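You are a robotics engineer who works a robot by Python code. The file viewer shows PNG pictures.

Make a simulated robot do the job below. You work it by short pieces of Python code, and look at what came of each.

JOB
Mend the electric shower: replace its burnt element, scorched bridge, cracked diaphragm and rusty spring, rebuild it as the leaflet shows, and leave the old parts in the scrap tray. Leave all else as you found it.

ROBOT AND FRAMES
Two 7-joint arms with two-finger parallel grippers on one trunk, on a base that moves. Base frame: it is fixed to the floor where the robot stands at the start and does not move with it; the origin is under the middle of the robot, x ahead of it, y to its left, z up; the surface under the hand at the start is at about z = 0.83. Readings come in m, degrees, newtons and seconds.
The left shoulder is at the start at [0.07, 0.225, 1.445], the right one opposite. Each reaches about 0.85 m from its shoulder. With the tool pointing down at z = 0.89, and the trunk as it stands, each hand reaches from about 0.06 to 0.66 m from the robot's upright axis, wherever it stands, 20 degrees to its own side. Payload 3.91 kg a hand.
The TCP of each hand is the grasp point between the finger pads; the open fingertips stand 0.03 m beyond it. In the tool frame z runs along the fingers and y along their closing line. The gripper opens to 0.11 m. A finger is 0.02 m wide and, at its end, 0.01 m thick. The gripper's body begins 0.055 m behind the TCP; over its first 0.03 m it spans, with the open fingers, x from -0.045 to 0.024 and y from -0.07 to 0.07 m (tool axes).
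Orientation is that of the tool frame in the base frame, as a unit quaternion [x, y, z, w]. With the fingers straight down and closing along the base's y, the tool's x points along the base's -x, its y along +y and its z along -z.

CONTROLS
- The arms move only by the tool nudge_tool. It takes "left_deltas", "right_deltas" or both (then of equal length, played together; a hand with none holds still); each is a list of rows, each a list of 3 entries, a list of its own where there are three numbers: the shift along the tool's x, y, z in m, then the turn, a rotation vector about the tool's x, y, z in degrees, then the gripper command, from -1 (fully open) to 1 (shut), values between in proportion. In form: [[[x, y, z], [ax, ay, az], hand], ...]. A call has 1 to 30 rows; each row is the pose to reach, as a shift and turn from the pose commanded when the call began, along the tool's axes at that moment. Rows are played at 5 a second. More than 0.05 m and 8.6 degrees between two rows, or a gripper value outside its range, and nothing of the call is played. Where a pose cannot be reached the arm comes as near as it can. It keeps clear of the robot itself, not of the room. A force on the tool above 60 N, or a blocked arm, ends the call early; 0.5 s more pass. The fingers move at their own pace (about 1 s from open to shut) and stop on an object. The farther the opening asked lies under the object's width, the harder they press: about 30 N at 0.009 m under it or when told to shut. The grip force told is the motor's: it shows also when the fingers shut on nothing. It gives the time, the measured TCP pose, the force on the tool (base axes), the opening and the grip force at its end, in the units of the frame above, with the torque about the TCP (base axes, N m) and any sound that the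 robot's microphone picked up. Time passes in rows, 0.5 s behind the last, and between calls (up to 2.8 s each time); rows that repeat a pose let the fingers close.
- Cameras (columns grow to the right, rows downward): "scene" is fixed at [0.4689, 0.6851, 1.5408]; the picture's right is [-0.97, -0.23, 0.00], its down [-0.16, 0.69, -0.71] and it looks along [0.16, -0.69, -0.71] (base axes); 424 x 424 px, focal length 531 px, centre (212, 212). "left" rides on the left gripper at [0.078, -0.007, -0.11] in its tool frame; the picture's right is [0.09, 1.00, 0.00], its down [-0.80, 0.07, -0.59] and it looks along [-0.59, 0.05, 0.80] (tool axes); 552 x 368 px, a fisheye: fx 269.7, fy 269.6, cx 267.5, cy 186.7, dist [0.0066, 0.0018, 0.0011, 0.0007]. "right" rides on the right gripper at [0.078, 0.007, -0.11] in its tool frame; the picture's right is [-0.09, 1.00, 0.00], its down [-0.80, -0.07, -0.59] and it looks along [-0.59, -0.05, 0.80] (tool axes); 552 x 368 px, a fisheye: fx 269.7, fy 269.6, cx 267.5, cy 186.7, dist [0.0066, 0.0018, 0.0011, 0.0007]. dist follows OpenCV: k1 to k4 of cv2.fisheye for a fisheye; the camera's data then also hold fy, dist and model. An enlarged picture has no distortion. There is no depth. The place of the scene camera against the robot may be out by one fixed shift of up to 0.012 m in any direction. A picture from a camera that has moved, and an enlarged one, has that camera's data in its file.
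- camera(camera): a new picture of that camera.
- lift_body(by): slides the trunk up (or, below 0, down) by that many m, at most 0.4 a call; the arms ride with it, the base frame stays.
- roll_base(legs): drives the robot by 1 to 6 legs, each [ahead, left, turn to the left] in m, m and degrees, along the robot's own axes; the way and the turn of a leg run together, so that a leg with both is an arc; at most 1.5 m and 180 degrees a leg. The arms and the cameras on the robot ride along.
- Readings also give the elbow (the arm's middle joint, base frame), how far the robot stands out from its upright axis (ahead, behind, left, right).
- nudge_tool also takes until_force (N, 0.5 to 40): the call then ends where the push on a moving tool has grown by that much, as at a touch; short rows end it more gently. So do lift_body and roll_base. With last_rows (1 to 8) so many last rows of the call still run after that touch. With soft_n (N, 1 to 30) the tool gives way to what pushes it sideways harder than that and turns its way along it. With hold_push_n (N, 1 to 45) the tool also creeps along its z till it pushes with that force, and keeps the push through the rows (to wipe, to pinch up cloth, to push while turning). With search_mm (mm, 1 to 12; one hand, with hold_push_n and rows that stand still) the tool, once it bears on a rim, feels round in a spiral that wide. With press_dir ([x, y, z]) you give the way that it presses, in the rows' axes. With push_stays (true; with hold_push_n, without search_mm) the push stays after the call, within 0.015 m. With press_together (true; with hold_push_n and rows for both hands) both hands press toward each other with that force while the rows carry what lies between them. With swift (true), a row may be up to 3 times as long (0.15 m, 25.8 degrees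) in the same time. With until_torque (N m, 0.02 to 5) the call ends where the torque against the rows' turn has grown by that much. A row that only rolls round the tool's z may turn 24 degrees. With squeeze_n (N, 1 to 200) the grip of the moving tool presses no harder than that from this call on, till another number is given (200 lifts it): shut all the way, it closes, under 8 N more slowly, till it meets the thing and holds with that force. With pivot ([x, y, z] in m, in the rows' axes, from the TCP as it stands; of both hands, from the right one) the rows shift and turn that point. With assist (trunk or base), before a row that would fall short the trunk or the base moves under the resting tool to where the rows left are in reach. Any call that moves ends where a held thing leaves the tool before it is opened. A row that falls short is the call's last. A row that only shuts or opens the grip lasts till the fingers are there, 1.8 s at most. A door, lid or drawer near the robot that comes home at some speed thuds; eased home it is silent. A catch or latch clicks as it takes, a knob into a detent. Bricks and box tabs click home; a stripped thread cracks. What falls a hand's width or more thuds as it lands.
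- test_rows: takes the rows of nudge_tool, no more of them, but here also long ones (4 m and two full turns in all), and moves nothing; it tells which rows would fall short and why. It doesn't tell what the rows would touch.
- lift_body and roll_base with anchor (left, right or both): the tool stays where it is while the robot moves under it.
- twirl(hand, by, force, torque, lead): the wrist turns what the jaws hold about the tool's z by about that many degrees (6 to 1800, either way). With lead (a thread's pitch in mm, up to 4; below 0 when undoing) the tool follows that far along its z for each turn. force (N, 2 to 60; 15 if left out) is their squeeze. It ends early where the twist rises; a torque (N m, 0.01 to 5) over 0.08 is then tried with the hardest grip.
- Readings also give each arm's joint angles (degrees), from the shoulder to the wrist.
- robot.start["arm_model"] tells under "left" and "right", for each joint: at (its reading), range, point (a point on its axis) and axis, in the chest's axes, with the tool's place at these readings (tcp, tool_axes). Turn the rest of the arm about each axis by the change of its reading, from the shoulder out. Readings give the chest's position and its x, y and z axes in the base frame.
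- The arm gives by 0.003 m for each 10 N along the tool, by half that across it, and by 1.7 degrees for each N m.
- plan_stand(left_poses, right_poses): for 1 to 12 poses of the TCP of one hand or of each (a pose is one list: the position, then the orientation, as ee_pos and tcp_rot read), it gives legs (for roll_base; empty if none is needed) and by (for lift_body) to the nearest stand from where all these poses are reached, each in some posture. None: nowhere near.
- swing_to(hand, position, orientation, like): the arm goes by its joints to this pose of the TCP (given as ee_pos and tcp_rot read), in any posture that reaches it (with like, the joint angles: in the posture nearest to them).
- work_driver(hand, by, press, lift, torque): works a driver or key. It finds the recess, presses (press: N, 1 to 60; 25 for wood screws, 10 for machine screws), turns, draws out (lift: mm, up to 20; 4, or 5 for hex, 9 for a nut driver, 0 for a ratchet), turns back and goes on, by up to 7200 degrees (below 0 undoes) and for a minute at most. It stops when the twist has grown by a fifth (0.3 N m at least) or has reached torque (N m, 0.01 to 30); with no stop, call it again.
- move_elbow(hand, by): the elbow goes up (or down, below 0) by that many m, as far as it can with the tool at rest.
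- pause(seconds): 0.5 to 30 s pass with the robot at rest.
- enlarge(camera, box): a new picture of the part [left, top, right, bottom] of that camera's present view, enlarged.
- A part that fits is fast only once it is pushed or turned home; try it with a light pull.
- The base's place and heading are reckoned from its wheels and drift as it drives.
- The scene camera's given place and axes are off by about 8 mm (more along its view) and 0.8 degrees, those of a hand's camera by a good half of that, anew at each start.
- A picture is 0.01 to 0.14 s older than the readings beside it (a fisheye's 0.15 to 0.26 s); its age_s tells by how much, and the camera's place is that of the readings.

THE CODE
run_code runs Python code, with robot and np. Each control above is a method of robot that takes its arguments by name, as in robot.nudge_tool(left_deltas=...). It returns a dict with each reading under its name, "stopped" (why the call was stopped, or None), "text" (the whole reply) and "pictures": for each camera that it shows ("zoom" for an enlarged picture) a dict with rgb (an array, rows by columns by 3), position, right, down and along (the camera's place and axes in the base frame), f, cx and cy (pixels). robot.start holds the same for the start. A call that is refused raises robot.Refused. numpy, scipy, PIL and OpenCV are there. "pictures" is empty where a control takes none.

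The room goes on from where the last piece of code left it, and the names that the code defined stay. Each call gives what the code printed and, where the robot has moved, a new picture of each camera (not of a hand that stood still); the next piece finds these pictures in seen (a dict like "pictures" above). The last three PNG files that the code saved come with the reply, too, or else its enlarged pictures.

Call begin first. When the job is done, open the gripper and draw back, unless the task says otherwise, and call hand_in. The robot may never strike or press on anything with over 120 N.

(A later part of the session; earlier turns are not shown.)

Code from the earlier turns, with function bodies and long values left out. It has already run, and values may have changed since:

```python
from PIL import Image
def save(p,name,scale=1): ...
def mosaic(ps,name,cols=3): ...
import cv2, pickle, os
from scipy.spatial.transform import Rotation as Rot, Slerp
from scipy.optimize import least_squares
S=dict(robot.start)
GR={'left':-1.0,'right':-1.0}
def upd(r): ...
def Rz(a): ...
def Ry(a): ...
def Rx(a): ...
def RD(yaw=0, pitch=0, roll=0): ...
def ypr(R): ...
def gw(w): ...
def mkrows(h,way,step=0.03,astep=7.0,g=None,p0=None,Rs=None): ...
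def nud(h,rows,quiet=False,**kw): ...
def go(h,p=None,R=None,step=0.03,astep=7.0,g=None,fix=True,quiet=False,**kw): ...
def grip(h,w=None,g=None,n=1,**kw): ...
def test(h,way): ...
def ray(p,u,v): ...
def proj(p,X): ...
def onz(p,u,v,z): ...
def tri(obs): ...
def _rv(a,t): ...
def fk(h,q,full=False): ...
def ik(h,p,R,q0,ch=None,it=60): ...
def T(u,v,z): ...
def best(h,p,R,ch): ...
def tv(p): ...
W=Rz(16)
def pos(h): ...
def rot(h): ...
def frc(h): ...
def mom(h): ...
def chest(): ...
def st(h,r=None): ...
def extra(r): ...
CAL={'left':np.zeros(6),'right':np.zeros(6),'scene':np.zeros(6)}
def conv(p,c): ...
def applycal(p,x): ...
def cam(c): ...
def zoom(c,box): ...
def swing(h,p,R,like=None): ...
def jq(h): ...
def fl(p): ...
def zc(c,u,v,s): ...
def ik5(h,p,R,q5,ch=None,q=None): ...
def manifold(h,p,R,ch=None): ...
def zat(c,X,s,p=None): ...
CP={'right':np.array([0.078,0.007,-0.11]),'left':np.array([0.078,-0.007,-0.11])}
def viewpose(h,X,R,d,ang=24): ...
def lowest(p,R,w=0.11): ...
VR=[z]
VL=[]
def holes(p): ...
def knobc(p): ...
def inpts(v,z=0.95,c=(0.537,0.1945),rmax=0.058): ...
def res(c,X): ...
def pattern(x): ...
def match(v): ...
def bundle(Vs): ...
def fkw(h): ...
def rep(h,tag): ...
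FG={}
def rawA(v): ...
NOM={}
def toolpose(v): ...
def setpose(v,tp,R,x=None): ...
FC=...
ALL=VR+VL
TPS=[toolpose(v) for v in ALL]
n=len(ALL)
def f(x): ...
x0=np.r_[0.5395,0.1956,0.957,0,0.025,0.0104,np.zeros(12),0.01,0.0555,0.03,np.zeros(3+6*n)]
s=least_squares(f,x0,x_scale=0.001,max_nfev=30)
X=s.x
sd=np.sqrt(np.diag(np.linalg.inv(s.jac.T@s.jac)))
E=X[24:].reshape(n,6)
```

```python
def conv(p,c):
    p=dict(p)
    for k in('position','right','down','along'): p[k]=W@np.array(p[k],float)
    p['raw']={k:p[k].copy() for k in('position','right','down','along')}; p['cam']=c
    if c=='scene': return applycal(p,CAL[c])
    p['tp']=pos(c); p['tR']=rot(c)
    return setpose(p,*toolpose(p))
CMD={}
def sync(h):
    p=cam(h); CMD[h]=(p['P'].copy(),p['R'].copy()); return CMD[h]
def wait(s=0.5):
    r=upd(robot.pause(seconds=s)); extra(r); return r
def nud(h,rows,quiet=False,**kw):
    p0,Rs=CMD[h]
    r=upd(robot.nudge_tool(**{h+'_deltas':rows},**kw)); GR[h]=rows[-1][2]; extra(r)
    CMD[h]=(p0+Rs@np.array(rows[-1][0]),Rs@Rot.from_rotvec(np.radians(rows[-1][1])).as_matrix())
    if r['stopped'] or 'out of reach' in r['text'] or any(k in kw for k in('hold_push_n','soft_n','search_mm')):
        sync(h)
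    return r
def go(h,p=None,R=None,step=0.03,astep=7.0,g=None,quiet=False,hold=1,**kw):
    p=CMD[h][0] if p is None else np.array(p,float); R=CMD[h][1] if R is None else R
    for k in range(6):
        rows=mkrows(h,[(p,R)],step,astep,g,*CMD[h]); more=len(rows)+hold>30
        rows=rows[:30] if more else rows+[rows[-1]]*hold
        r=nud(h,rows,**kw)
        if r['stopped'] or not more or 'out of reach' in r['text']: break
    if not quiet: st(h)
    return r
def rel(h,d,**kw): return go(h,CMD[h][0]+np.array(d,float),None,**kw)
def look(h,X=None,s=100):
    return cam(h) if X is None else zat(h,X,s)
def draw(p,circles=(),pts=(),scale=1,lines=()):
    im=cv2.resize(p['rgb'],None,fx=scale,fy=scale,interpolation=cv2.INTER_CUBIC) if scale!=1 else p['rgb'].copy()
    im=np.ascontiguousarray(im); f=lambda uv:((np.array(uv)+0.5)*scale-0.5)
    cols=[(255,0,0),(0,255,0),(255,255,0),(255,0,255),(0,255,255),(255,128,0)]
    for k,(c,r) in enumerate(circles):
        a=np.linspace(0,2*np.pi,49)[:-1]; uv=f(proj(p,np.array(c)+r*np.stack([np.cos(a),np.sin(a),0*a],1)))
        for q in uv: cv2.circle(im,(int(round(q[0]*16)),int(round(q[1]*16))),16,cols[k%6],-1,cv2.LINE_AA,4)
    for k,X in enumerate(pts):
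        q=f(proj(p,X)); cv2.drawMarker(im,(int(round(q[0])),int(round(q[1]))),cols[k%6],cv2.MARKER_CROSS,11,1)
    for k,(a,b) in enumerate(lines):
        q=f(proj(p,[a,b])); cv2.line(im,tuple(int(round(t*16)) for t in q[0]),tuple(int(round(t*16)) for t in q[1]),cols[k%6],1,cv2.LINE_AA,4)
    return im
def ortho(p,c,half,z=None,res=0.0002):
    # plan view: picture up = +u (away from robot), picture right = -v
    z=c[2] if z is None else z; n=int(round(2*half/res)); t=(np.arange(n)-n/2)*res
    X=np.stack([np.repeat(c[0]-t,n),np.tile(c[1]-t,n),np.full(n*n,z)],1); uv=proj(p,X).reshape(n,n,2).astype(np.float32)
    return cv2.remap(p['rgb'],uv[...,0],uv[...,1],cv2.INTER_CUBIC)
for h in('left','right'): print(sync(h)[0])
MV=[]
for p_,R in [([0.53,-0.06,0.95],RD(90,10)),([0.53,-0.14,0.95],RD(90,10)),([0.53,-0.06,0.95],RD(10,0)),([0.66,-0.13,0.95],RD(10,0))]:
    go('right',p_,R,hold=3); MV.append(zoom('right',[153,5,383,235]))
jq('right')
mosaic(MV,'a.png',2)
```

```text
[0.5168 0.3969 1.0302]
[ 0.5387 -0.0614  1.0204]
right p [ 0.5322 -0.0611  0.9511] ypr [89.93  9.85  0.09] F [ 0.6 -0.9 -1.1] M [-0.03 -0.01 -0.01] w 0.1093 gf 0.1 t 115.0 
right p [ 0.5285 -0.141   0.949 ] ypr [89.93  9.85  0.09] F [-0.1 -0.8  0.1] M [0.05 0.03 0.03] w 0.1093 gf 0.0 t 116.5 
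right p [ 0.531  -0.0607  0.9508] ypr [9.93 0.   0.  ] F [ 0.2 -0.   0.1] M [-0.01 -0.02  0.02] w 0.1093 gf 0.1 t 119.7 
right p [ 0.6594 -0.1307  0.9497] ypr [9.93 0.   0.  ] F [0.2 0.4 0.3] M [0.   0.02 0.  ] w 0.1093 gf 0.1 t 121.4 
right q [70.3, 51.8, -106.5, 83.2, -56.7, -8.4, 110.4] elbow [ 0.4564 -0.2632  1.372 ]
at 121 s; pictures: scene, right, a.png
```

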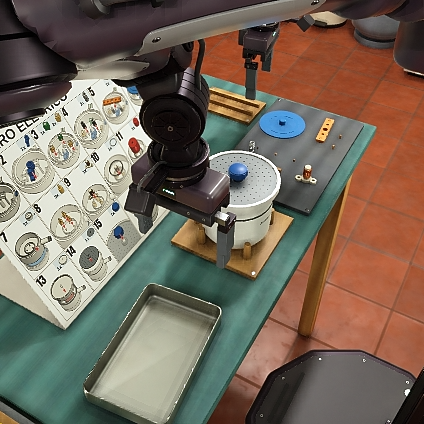

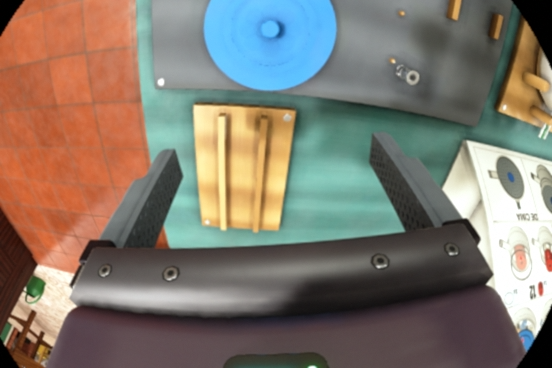

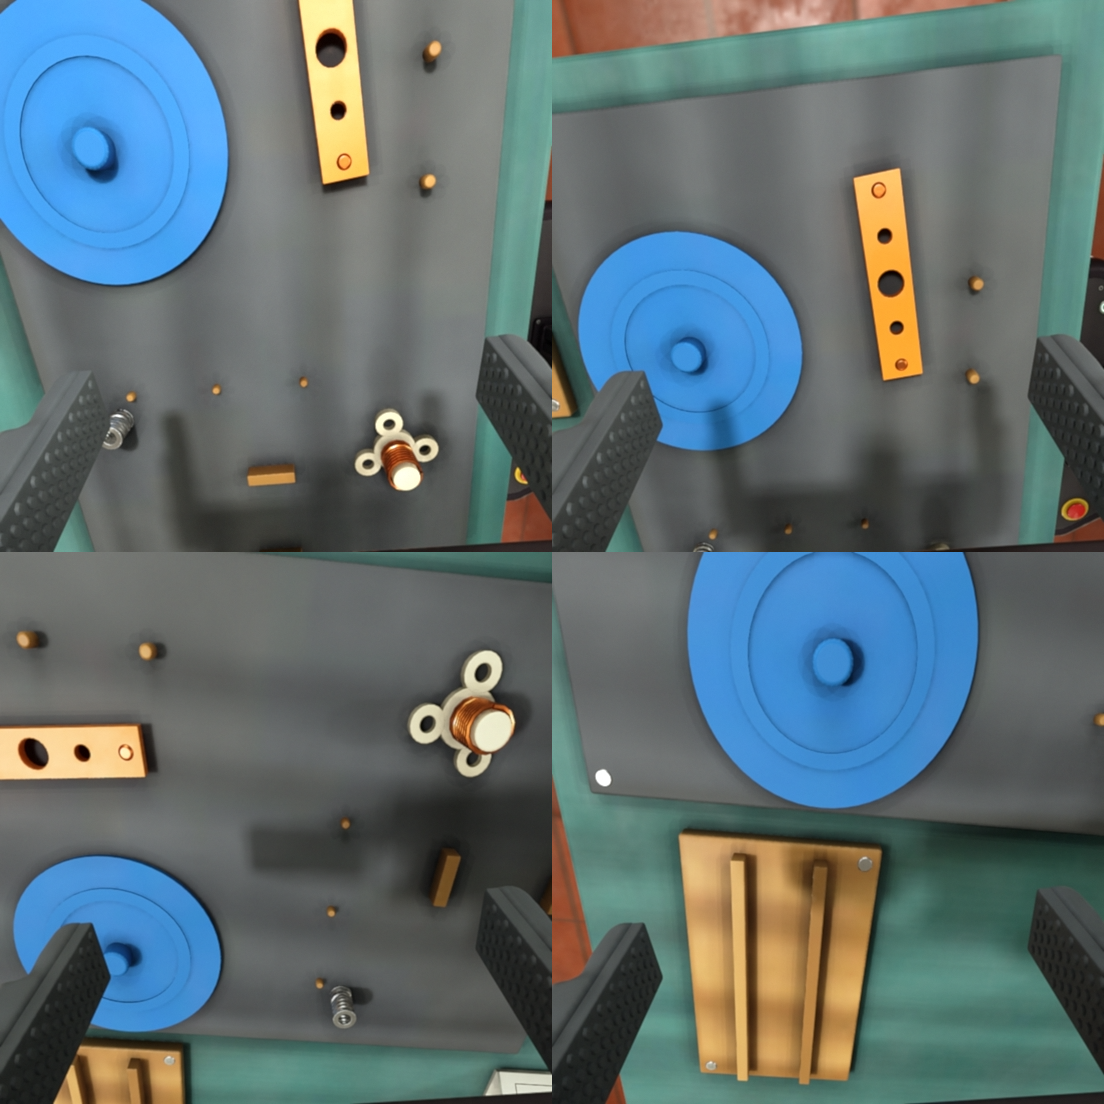

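```python
A,B,C_,D=MV
print('bridge rivet',tri([(A,344,162),(B,901-552,365),(C_,125,752-552)]))
print('bridge hole',tri([(A,331,48),(B,891-552,283),(C_,34,753-552)]))
print('elem top',tri([(A,406,477),(C_,492,730-552)]))
print('elem eye',tri([(A,389,423),(C_,427,723-552)]),tri([(A,426,449),(C_,483,670-552)]),tri([(A,368,463),(C_,472,761-552)]))
print('dia knob',tri([(A,91,149),(B,687-552,355),(C_,116,959-552),(D,832-552,662-552)]))
print('spring top',tri([(A,113,436),(C_,344,1017-552)]))
print('peg',tri([(A,304,383),(B,866-552,524),(C_,346,825-552)]),tri([(A,429,182),(B,973-552,377),(C_,147,651-552)]))
print('rack screw',tri([(C_,170,1060-552),(D,866-552,863-552)]))
full=cam('right')
print('mat screw',onz(D,603-552,777-552,0.836))
im=ortho(seen and conv(seen['right'],'right'),[0.65,-0.08,0.836],0.25,res=0.0005)
imA=np.maximum.reduce([ortho(v,[0.62,-0.08,0.836],0.22,res=0.0005) for v in MV])
def grid(im,c,half,res,step=0.05):
    im=np.ascontiguousarray(im)
    for t in np.arange(np.ceil((c[0]-half)/step),(c[0]+half)/step)*step:
        y=int(round((c[0]+half-t)/res)); cv2.line(im,(0,y),(im.shape[1],y),(255,255,0),1); cv2.putText(im,'%.3f'%t,(2,y-2),0,0.4,(255,255,0))
    for t in np.arange(np.ceil((c[1]-half)/step),(c[1]+half)/step)*step:
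        x=int(round((c[1]+half-t)/res)); cv2.line(im,(x,0),(x,im.shape[0]),(255,255,0),1); cv2.putText(im,'%.3f'%t,(x+2,12),0,0.4,(255,255,0))
    return im
Image.fromarray(grid(imA,[0.62,-0.08],0.22,0.0005)).save('a.png'); Image.fromarray(grid(im,[0.65,-0.08],0.25,0.0005)).save('b.png')
```

```text
bridge rivet (array([ 0.5028, -0.1244,  0.8419]), [1.7, 1.03, 0.89])
bridge hole (array([ 0.5061, -0.1601,  0.8402]), [1.64, 1.29, 0.52])
elem top (array([0.4817, 0.0054, 0.8618]), [1.11, 1.11])
elem eye (array([ 0.4846, -0.0097,  0.8349]), [0.97, 0.97]) (array([0.4661, 0.0058, 0.8358]), [1.01, 1.01]) (array([0.4957, 0.0103, 0.8381]), [0.8, 0.8])
dia knob (array([ 0.5978, -0.1377,  0.8424]), [2.3, 0.66, 1.06, 0.75])
spring top (array([ 0.6151, -0.0228,  0.854 ]), [0.72, 0.72])
peg (array([ 0.5241, -0.0352,  0.8378]), [1.65, 1.62, 0.42]) (array([ 0.4697, -0.1145,  0.8389]), [1.49, 1.08, 0.63])
rack screw (array([ 0.6714, -0.1162,  0.8336]), [0.02, 0.02])
mat screw [ 0.6434 -0.2261  0.836 ]
at 121 s; pictures: a.png, b.png
```

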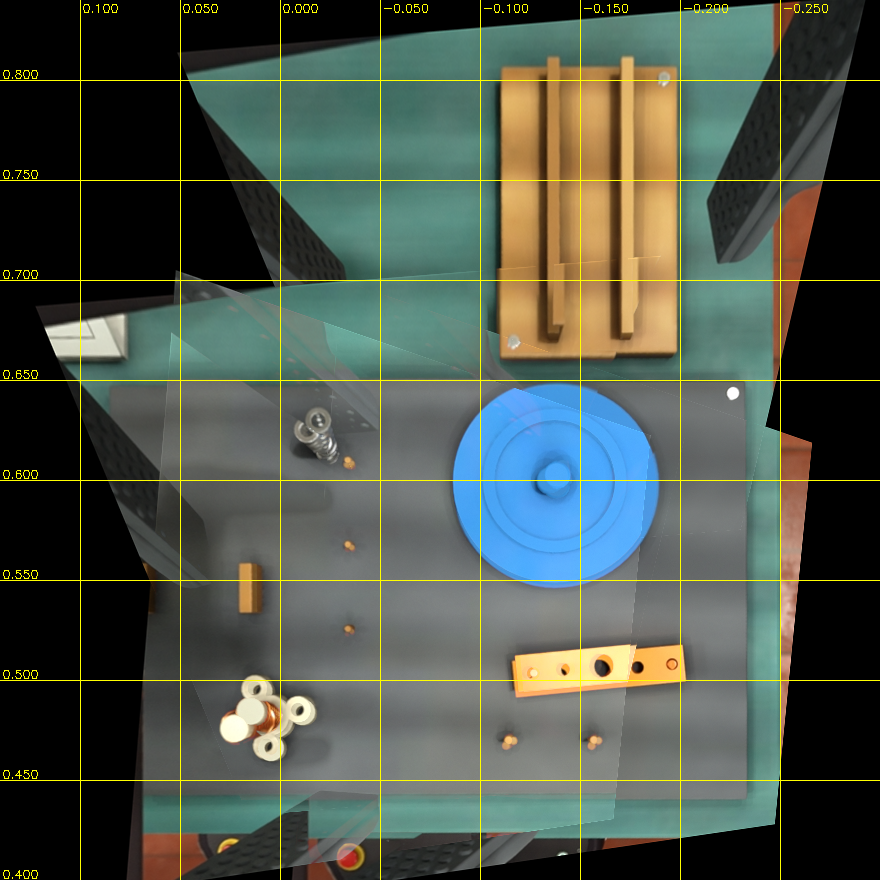

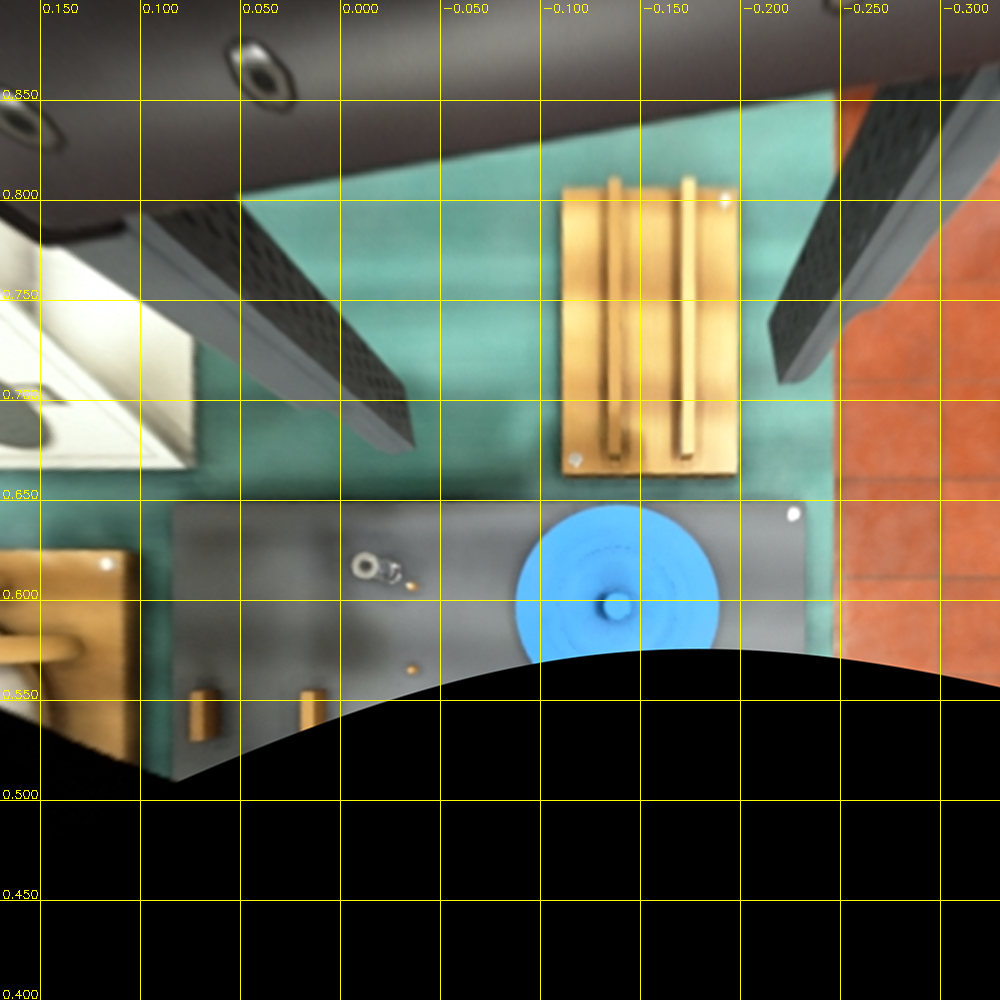

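```python
def test(h,way):
    rows=mkrows(h,way,5,170,None,*CMD[h])
    r=robot.test_rows(**{h+'_deltas':rows}); print(r['text']); return r
test('left',[([0.54,0.36,0.94],RD(-90,-30))])
go('left',[0.54,0.36,0.94],RD(-90,-30),hold=3); jq('left')
SIDE0=zat('left',[0.54,0.195,0.91],210)
c=lambda z:[0.5403,0.1946,z]
Image.fromarray(draw(SIDE0,[(c(0.9567),0.054),(c(0.959),0.0675),(c(0.985),0.014),(c(0.915),0.057),(c(0.86),0.057)],scale=2)[::-1,::-1]).save('a.png')
```

```text
every row is in reach
left p [0.5413 0.3615 0.9385] ypr [-90.45 -30.     0.46] F [-0.3  0.4 -0.8] M [-0.02 -0.02 -0.02] w 0.11 gf 0.0 t 123.1 
left q [67.6, 59.9, -121.1, 105.2, -23.7, 1.2, 34.9] elbow [0.4242 0.6619 1.3748]
at 123 s; pictures: scene, left, a.png
```

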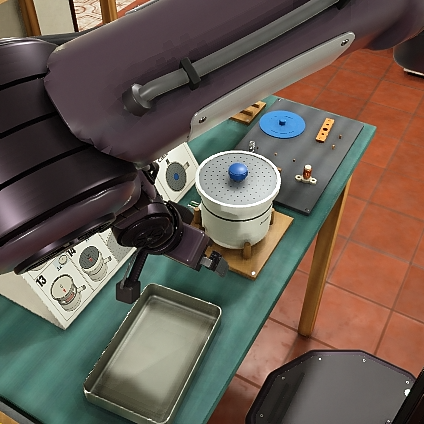

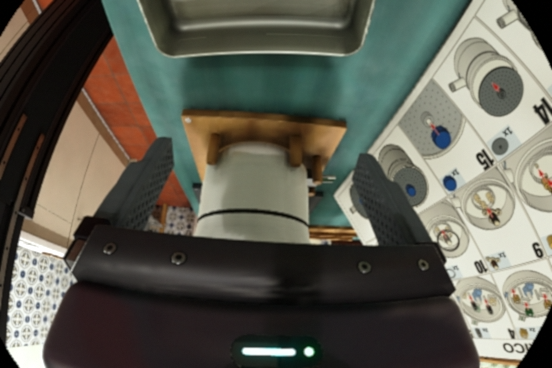

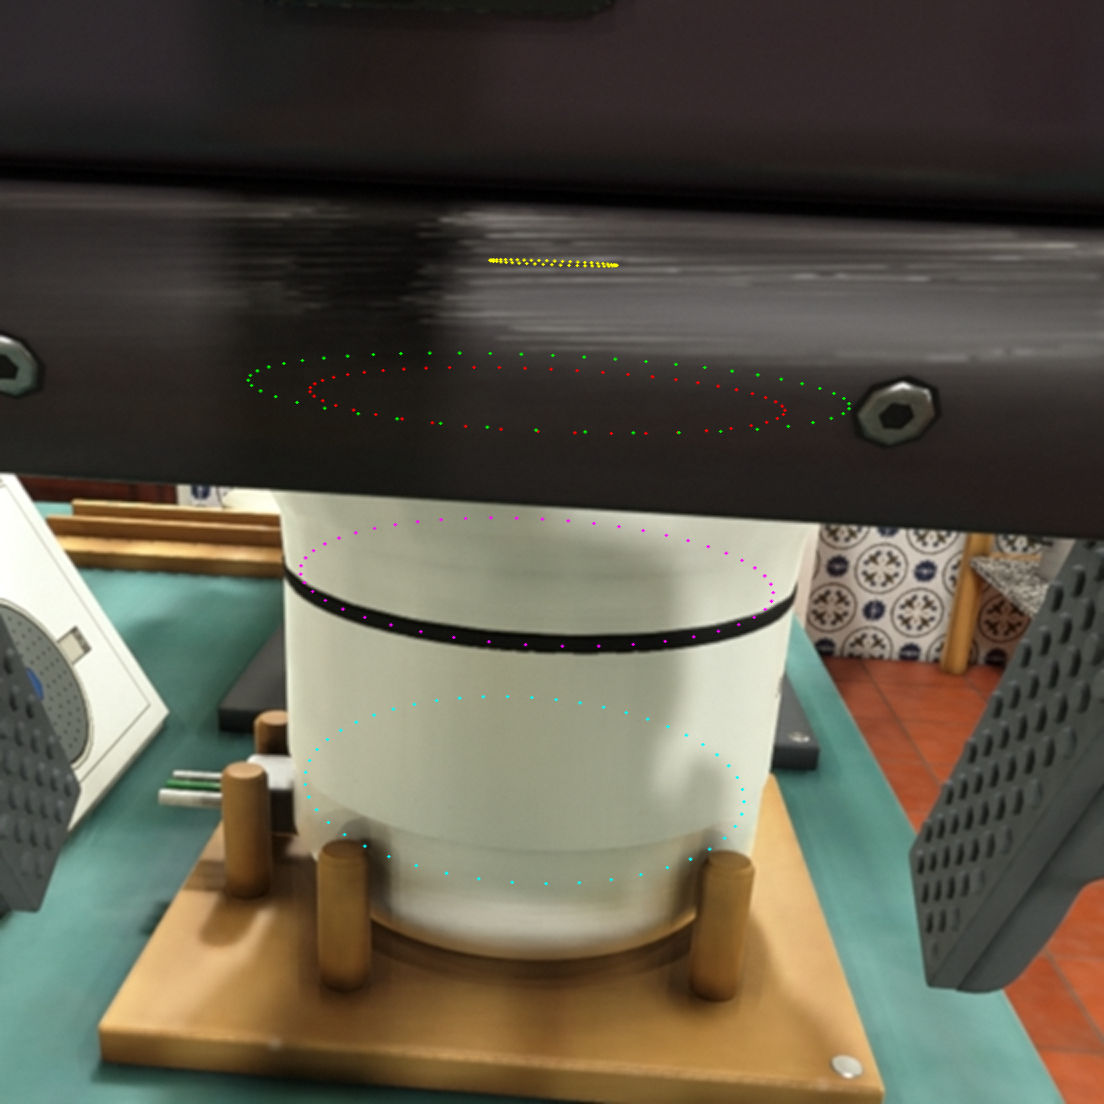

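```python
go('left',[0.54,0.35,1.00],RD(-90,-45),hold=3); jq('left')
SIDE1=zat('left',[0.54,0.195,0.925],180)
Image.fromarray(draw(SIDE1,[(c(0.9567),0.054),(c(0.959),0.0685),(c(0.982),0.013),(c(0.917),0.0615),(c(0.872),0.0615)],scale=2)[::-1,::-1]).save('a.png')
K1=zat('left',[0.54,0.195,0.968],60)
Image.fromarray(draw(K1,[(c(0.9567),0.024),(c(0.966),0.015),(c(0.976),0.015),(c(0.98),0.014)],scale=2)[::-1,::-1]).save('b.png')
```

```text
left p [0.5394 0.351  1.0001] ypr [-90.54 -45.04   0.61] F [-0.2  1.1  0.2] M [0.   0.02 0.01] w 0.11 gf 0.1 t 124.5 
left q [68.2, 69.3, -117.8, 110.1, -20.9, 15.8, 32.2] elbow [0.3876 0.6813 1.3927]
at 124 s; pictures: scene, left, a.png, b.png
```

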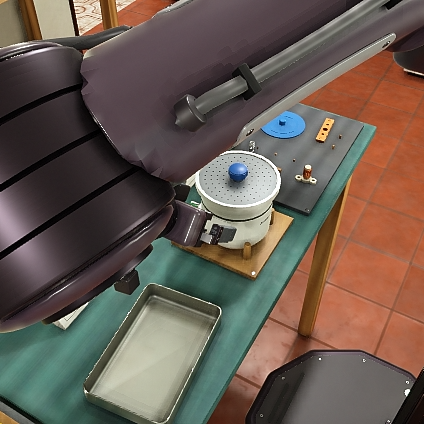

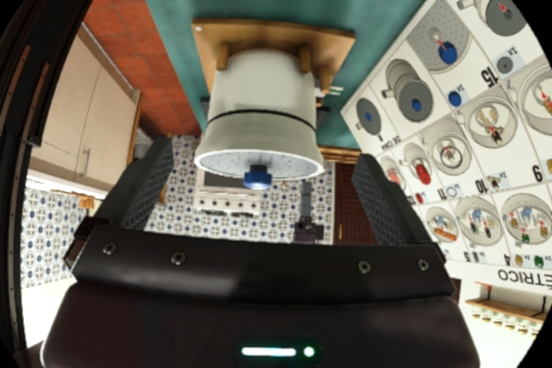

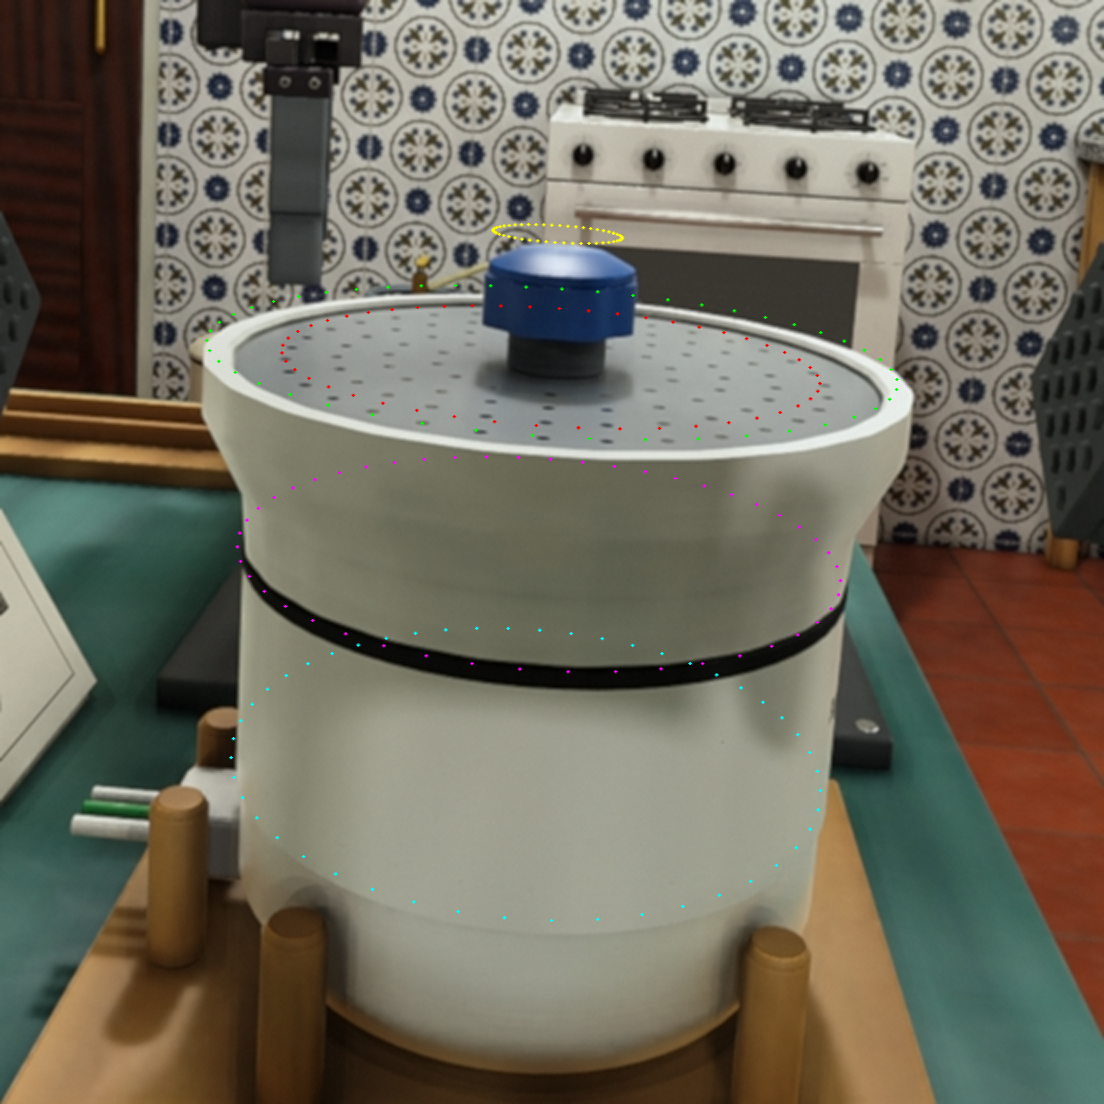

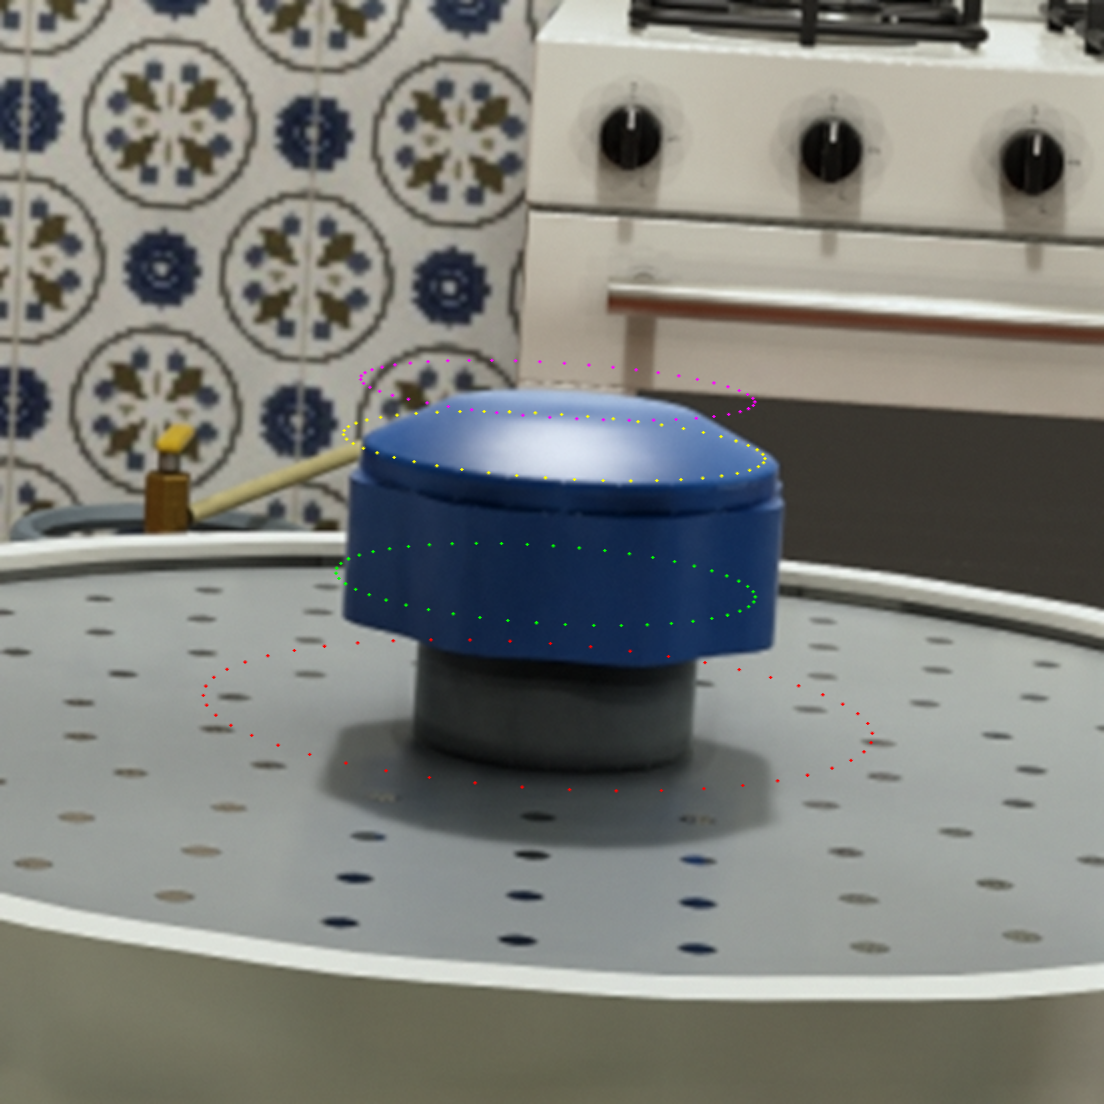

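```python
def nud(h,rows,quiet=False,filt=True,**kw):
    p0,Rs=CMD[h]
    r=upd(robot.nudge_tool(**{h+'_deltas':rows},**kw)); GR[h]=rows[-1][2]; extra(r)
    p,R=(p0+Rs@np.array(rows[-1][0]),Rs@Rot.from_rotvec(np.radians(rows[-1][1])).as_matrix())
    CMD[h]=(p,R)
    if r['stopped'] or 'out of reach' in r['text'] or any(k in kw for k in('hold_push_n','soft_n','search_mm')):
        sync(h)
    elif filt and np.linalg.norm(rows[-1][0])>0.02 and np.linalg.norm(frc(h))<3:
        CMD[h]=(p+0.25*(pos(h)-p),Rot.from_rotvec(0.5*Rot.from_matrix(rot(h)@R.T).as_rotvec()).as_matrix()@R)
    return r
def grip(h,w=None,g=None,n=1,**kw):
    g=gw(w) if g is None else g
    r=nud(h,[[[0,0,0],[0,0,0],g]]*n,**kw); st(h); return r
AX=np.array([0.5399,0.1953])
def ax(z,d=(0,0)): return np.array([AX[0]+d[0],AX[1]+d[1],z])
go('right',[0.54,-0.02,1.03],RD(90),g=gw(0.05),squeeze_n=200)
go('right',ax(1.02),RD(90),hold=3)
def locate_sieve(h='right',z0=0.956):
    v=zat(h,ax(z0),200); v['holes']=holes(v); match(v)
    s=least_squares(lambda x:(proj(v,pattern([*x,0.024,0.010])[v['mi']])-v['muv']).ravel(),[*AX,z0,0],x_scale=0.001)
    return s.x,v
x,v=locate_sieve(); print(x,v['P'],'rel',x[:3]-v['P'])
def side(X,s=70): return zat('left',X,s)
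mosaic([v,fl(side(ax(0.975),90))],'a.png',2)
```

```text
right p [ 0.5416 -0.0209  1.0317] ypr [89.74  0.28 -0.37] F [-0.2  0.8 -0.6] M [0.03 0.01 0.02] w 0.0496 gf 0.1 t 127.4 
right p [0.543  0.1926 1.0197] ypr [90.15 -0.14  0.18] F [-0.5  0.3 -0.4] M [-0.04 -0.    0.  ] w 0.0496 gf 0.0 t 129.8 
[0.5397 0.1944 0.9563 0.0023] [0.5422 0.1925 1.02  ] rel [-0.0025  0.0019 -0.0637]
at 130 s; pictures: scene, right, a.png
```

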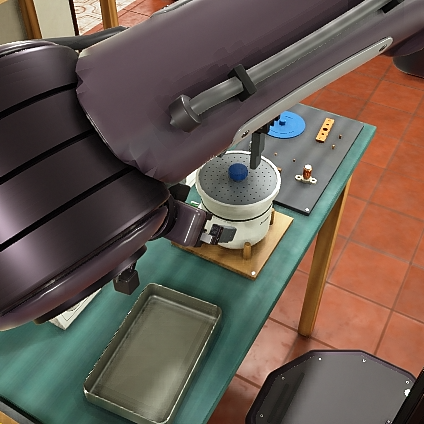

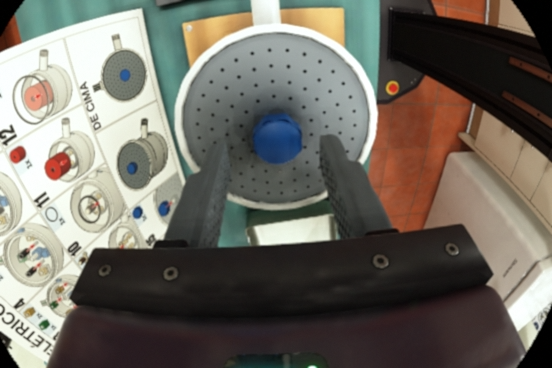

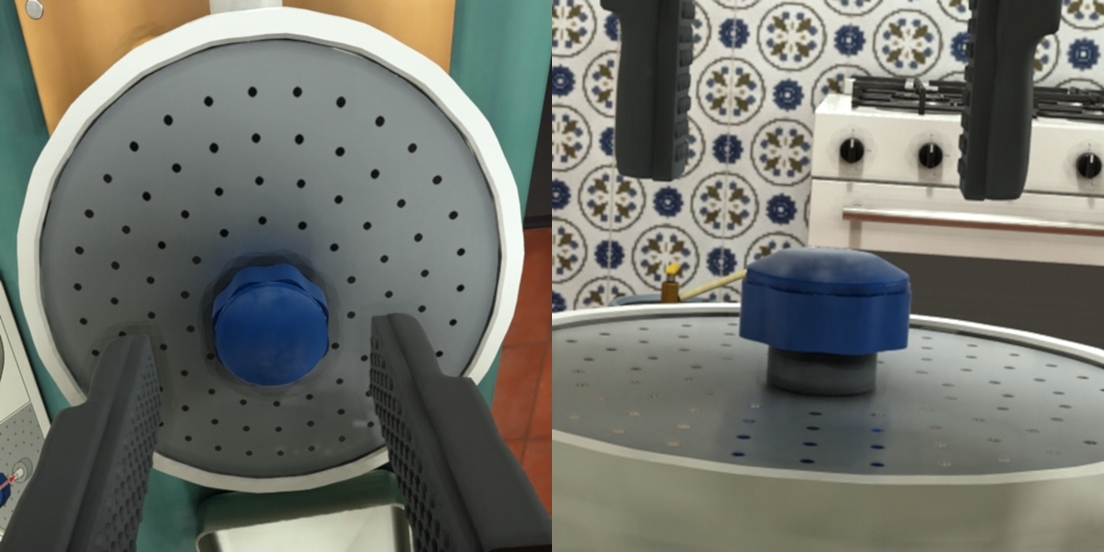

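```python
rel('right',[-0.0025,0.0019,-0.029],step=0.01,hold=3)
x,v=locate_sieve(); d=x[:3]-v['P']; print(x,v['P'],'rel',d)
if np.hypot(*d[:2])>0.0004: rel('right',[d[0],d[1],0],hold=3)
grip('right',g=1,n=3,squeeze_n=30); wait(0.5); st('right')
mosaic([zat('right',ax(0.97),100),fl(side(ax(0.975),70))],'a.png',2)
```

```text
right p [0.5394 0.196  0.9921] ypr [90.15 -0.14  0.18] F [-0.6  0.   0.5] M [-0.02 -0.02 -0.02] w 0.0496 gf 0.0 t 131.0 
[0.5402 0.1948 0.9557 0.0022] [0.5388 0.1961 0.9915] rel [ 0.0014 -0.0014 -0.0358]
right p [0.539  0.195  0.9929] ypr [90.15 -0.14  0.18] F [ 0.6 -0.9 -0.6] M [-0.01  0.02  0.01] w 0.0496 gf 0.0 t 132.5 
right p [0.5391 0.1948 0.9931] ypr [90.06 -0.21  0.27] F [-0.   0.8  0.2] M [ 0.04  0.08 -0.02] w 0.0295 gf 29.6 t 133.9 
right p [0.5391 0.1948 0.9931] ypr [90.06 -0.21  0.27] F [-1.2  0.2  0.7] M [ 0.08  0.09 -0.03] w 0.0295 gf 30.1 t 134.4
at 134 s; pictures: scene, right, a.png
```

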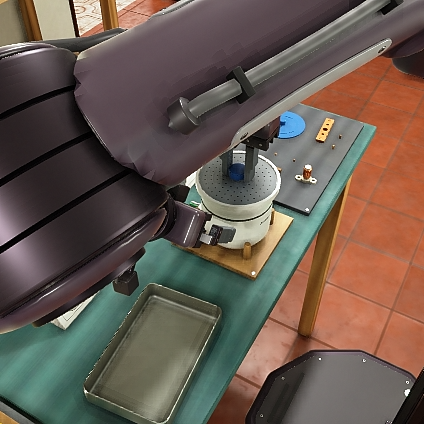

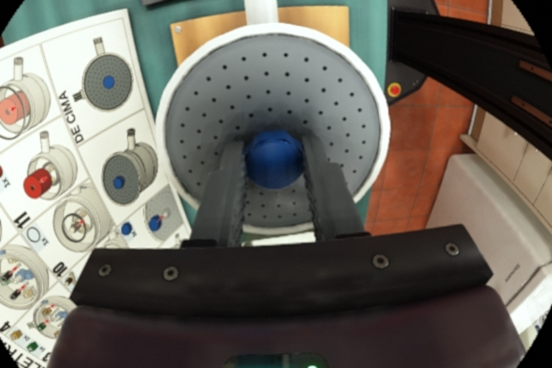

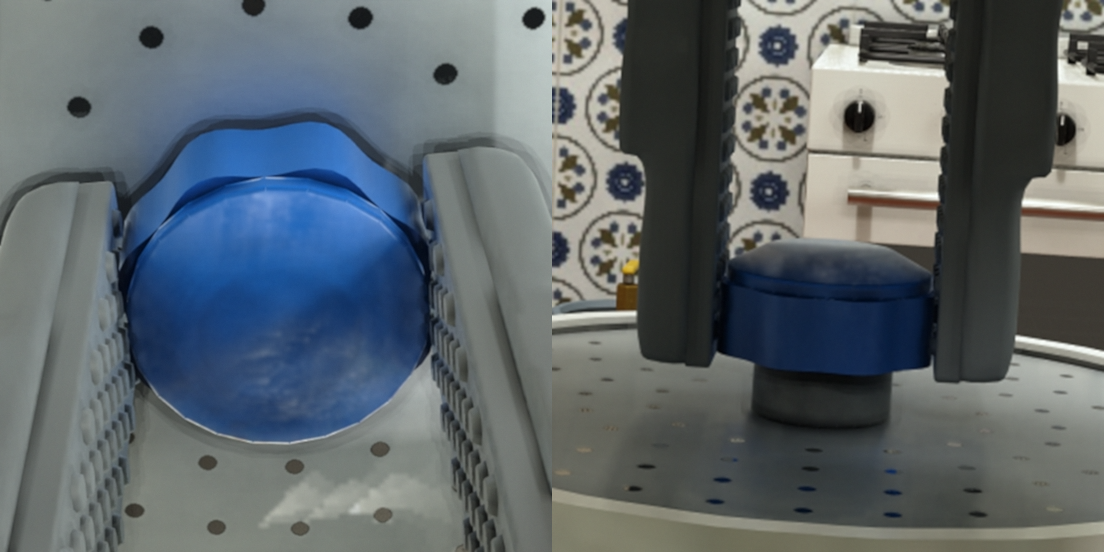

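```python
KN0=dict(cmd=CMD['right'],p=pos('right'))
for i in range(4):
    r=rel('right',[0,0,0.0015],hold=2)
    if frc('right')[2]<-8: break
mosaic([fl(side(ax(0.975),70)),fl(side(ax(0.91),170))],'a.png',2)
```

```text
right p [0.5392 0.195  0.9932] ypr [90.06 -0.05  0.25] F [-0.4 -0.2 -2.8] M [-0.    0.07  0.04] w 0.0295 gf 30.3 t 135.1 
right p [0.5398 0.1958 0.9924] ypr [90.06 -0.05  0.25] F [ 0.4 -0.5 -4.4] M [-0.    0.01  0.03] w 0.0295 gf 30.0 t 135.8 
right p [0.5397 0.1955 0.9939] ypr [90.06 -0.05  0.25] F [-0.1 -0.1 -5.2] M [ 0.02  0.04 -0.01] w 0.0295 gf 30.7 t 136.5 
right p [0.5398 0.1953 0.9952] ypr [90.06 -0.05  0.25] F [-1.3  0.5 -6.6] M [ 0.   -0.04 -0.01] w 0.0295 gf 29.4 t 137.2
at 137 s; pictures: scene, right, a.png
```

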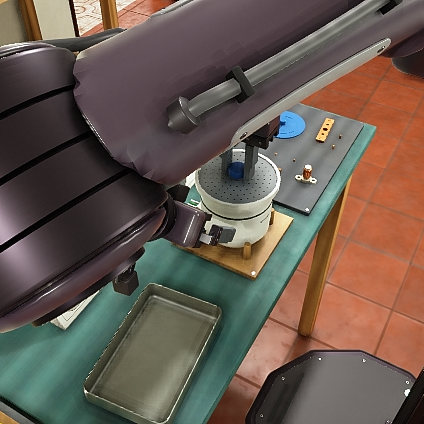

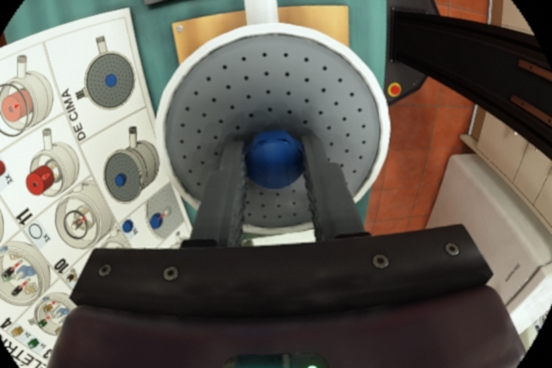

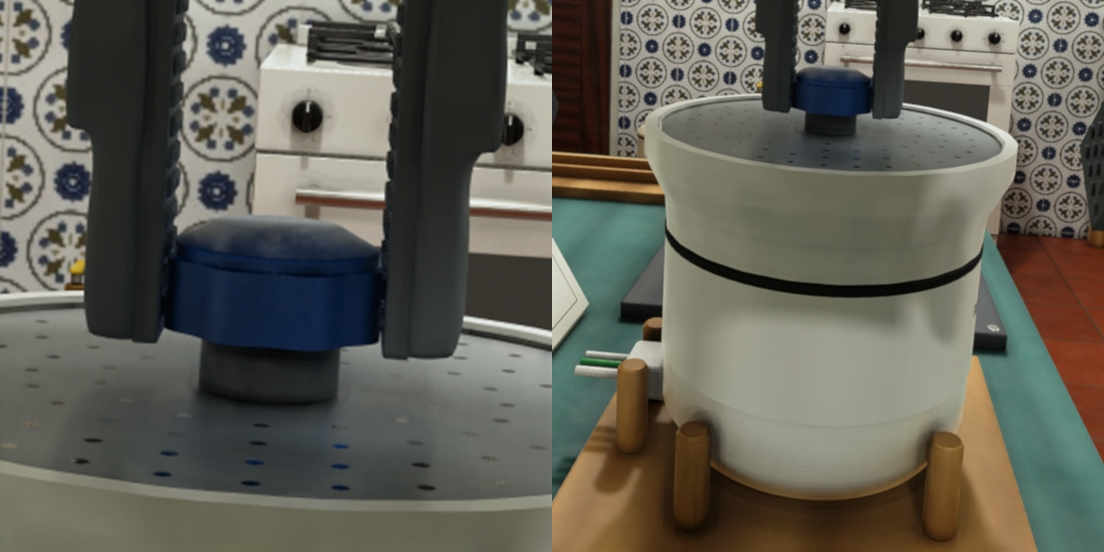

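```python
bx=[170,35,350,215]
a=zoom('left',bx)
rel('right',[0,0,-0.006],step=0.002,hold=3)
b=zoom('left',bx)
ga=fl(a).mean(2); gb=fl(b).mean(2)
Image.fromarray(cv2.resize(np.stack([ga,gb,gb],2).astype(np.uint8),None,fx=2,fy=2)).save('a.png')
```

```text
right p [0.5396 0.1937 0.9922] ypr [90.06  0.04  0.32] F [ 0.2 -1.8  1.2] M [-0.04  0.05  0.03] w 0.0295 gf 30.4 t 138.5
at 139 s; pictures: scene, right, a.png
```

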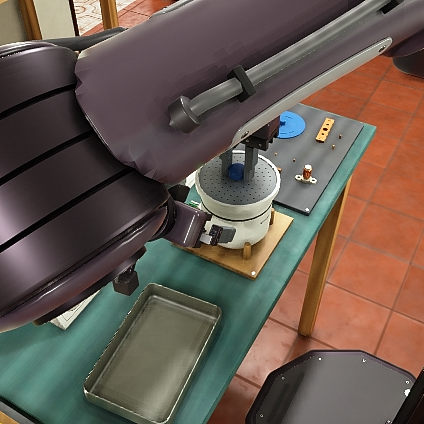

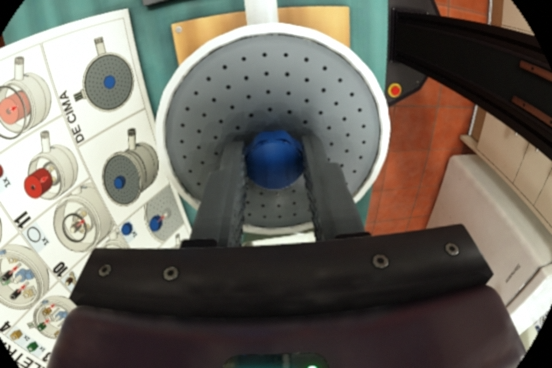

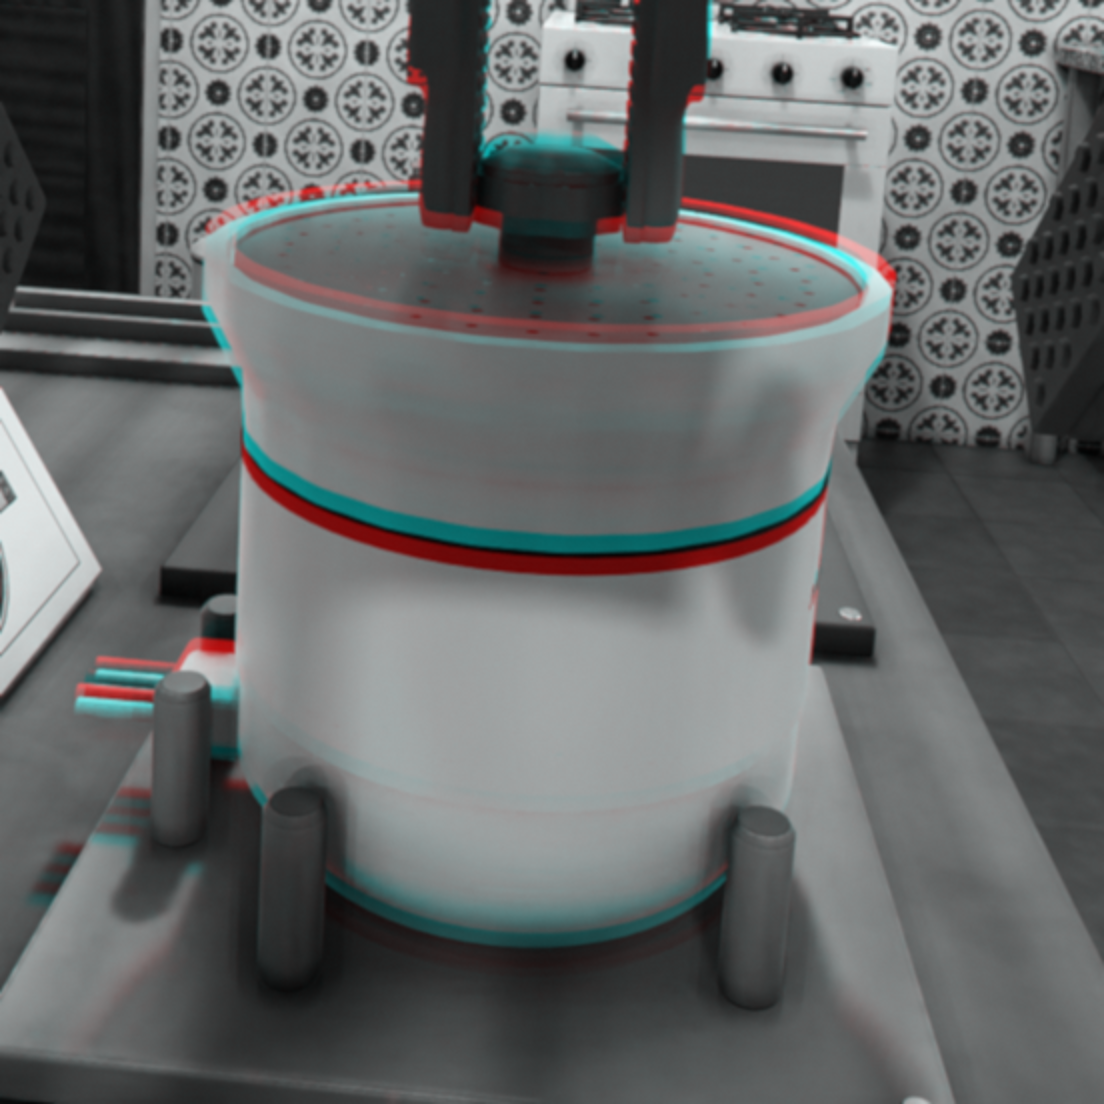

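```python
RL=RD(-90,-70)
test('left',[([0.54,0.33,1.0],RL),([0.54,0.232,0.99],RL),([0.54,0.232,0.975],RL)])
go('left',[0.54,0.33,1.0],RL,g=gw(0.088)); jq('left')
go('left',[0.54,0.27,0.99],RL,step=0.015); jq('left')
```

```text
every row is in reach
left p [0.5413 0.3305 1.0006] ypr [-91.15 -70.23   0.62] F [ 0.3 -0.7 -0.2] M [ 0.02  0.02 -0.01] w 0.0916 gf 0.1 t 140.1 
left q [56.2, 64.1, -116.0, 97.0, 0.2, 42.7, 33.8] elbow [0.3937 0.6683 1.3515]
left p [0.542  0.2712 0.9915] ypr [-91.23 -70.33   1.3 ] F [-0.5 -0.3  0.2] M [-0.01 -0.05  0.  ] w 0.0891 gf 0.0 t 142.3 
left q [53.7, 56.5, -115.2, 97.1, 3.8, 35.0, 36.4] elbow [0.4207 0.6502 1.3334]
at 142 s; pictures: scene, left
```

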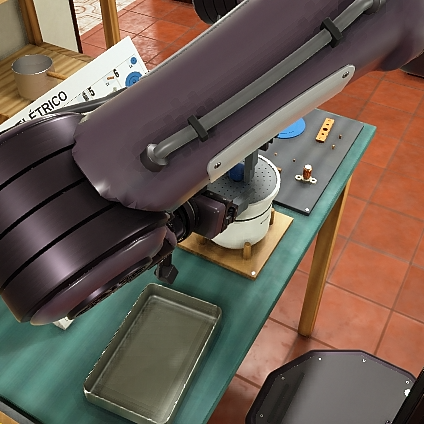

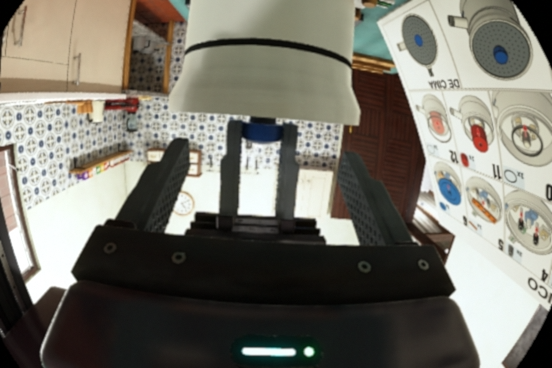

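```python
go('left',[0.54,0.232,0.985],RL,step=0.015)
r=go('left',[0.54,0.232,0.968],RL,step=0.002,until_force=5)
wait(0.5); st('left'); st('right')
```

```text
left p [0.5398 0.2323 0.9851] ypr [-90.76 -69.91   0.71] F [-0.2  0.5 -0.1] M [ 0.   -0.01  0.02] w 0.0892 gf 0.0 t 145.2 
  >> stopped in row 9 (left hand): the force on the tool changed by as much as was asked; the commanded pose now lies on the row's line, as far along as the tool got
left p [0.5403 0.2328 0.974 ] ypr [-89.54 -70.2   -0.51] F [-0.   0.1  1.3] M [-0.05 -0.09  0.01] w 0.0924 gf 0.1 t 147.4 STOP stopped in row 9 (left hand): the force on the tool changed by as much as was asked; the commanded pose now lies on the row's line, as far along as the tool got
left p [0.5404 0.2331 0.9739] ypr [-89.92 -70.29  -0.13] F [ 0.1 -0.2  0.9] M [-0.07 -0.08 -0.04] w 0.0894 gf 0.1 t 147.9 
right p [0.5395 0.194  0.9921] ypr [90.06 -0.02  0.41] F [ 0.7 -1.   2.3] M [0.02 0.06 0.03] w 0.0295 gf 29.9 t 147.9
at 148 s; pictures: scene, left
```

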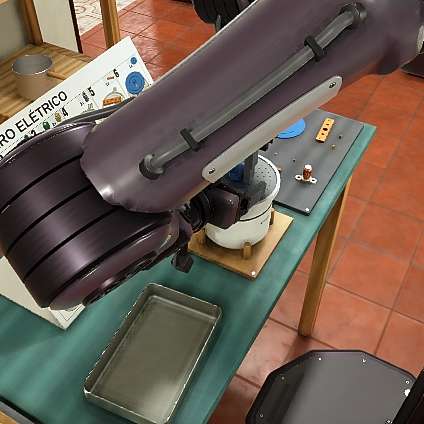

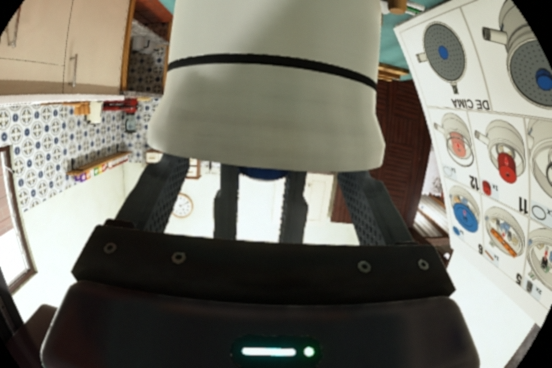

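```python
rel('left',[0,0,-0.002],hold=2)
def pull(h,n,dz=0.0015,fmax=22,other=None):
    for i in range(n):
        r=rel(h,[0,0,dz],hold=2,quiet=True); f=frc(h)
        print(i,'z %.4f'%pos(h)[2],'F',np.round(f,1),'M',np.round(mom(h),2),'w',S[h+'_grip_width'],('| other z %.4f F %s'%(pos(other)[2],np.round(frc(other),1))) if other else '')
        if r['stopped'] or f[2]<-fmax: break
        if i>1 and f[2]>fp+3: print('released'); break
        fp=f[2]
pull('right',8,other='left')
```

```text
left p [0.54   0.2329 0.9738] ypr [-89.92 -70.29  -0.13] F [-0.9 -0.2  4.3] M [-0.15 -0.12  0.03] w 0.0894 gf 0.0 t 149.1 
0 z 0.9922 F [ 0.7 -0.2 -3.8] M [-0.03  0.03 -0.02] w 0.0295 | other z 0.9738 F [0.1 0.1 4.9]
1 z 0.9913 F [-0.4  0.6 -8.3] M [-0.03  0.04  0.01] w 0.0295 | other z 0.9739 F [0.4 0.1 4.6]
2 z 0.9922 F [  0.9  -0.5 -12.9] M [-0.03  0.    0.03] w 0.0295 | other z 0.9744 F [ 0.4 -0.4  7.4]
3 z 0.9927 F [  0.1  -0.5 -13.5] M [-0.08 -0.    0.01] w 0.0295 | other z 0.9748 F [0.7 1.  8.6]
4 z 0.9940 F [ -0.1  -0.9 -15.9] M [-0.12 -0.04  0.  ] w 0.0295 | other z 0.9758 F [ 0.7 -0.1  9.2]
5 z 0.9943 F [ -0.3   0.6 -17.8] M [-0.11 -0.01  0.01] w 0.0295 | other z 0.9767 F [ 0.3  0.4 12.1]
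6 z 0.9960 F [ -0.3   0.4 -19.7] M [-0.08 -0.02  0.06] w 0.0295 | other z 0.9766 F [ 0.9 -0.3 12.8]
7 z 0.9968 F [  0.7   0.3 -22.1] M [-0.03 -0.07  0.07] w 0.0295 | other z 0.9780 F [-0.5 -0.1 16.9]
at 156 s; pictures: scene, right, left
```

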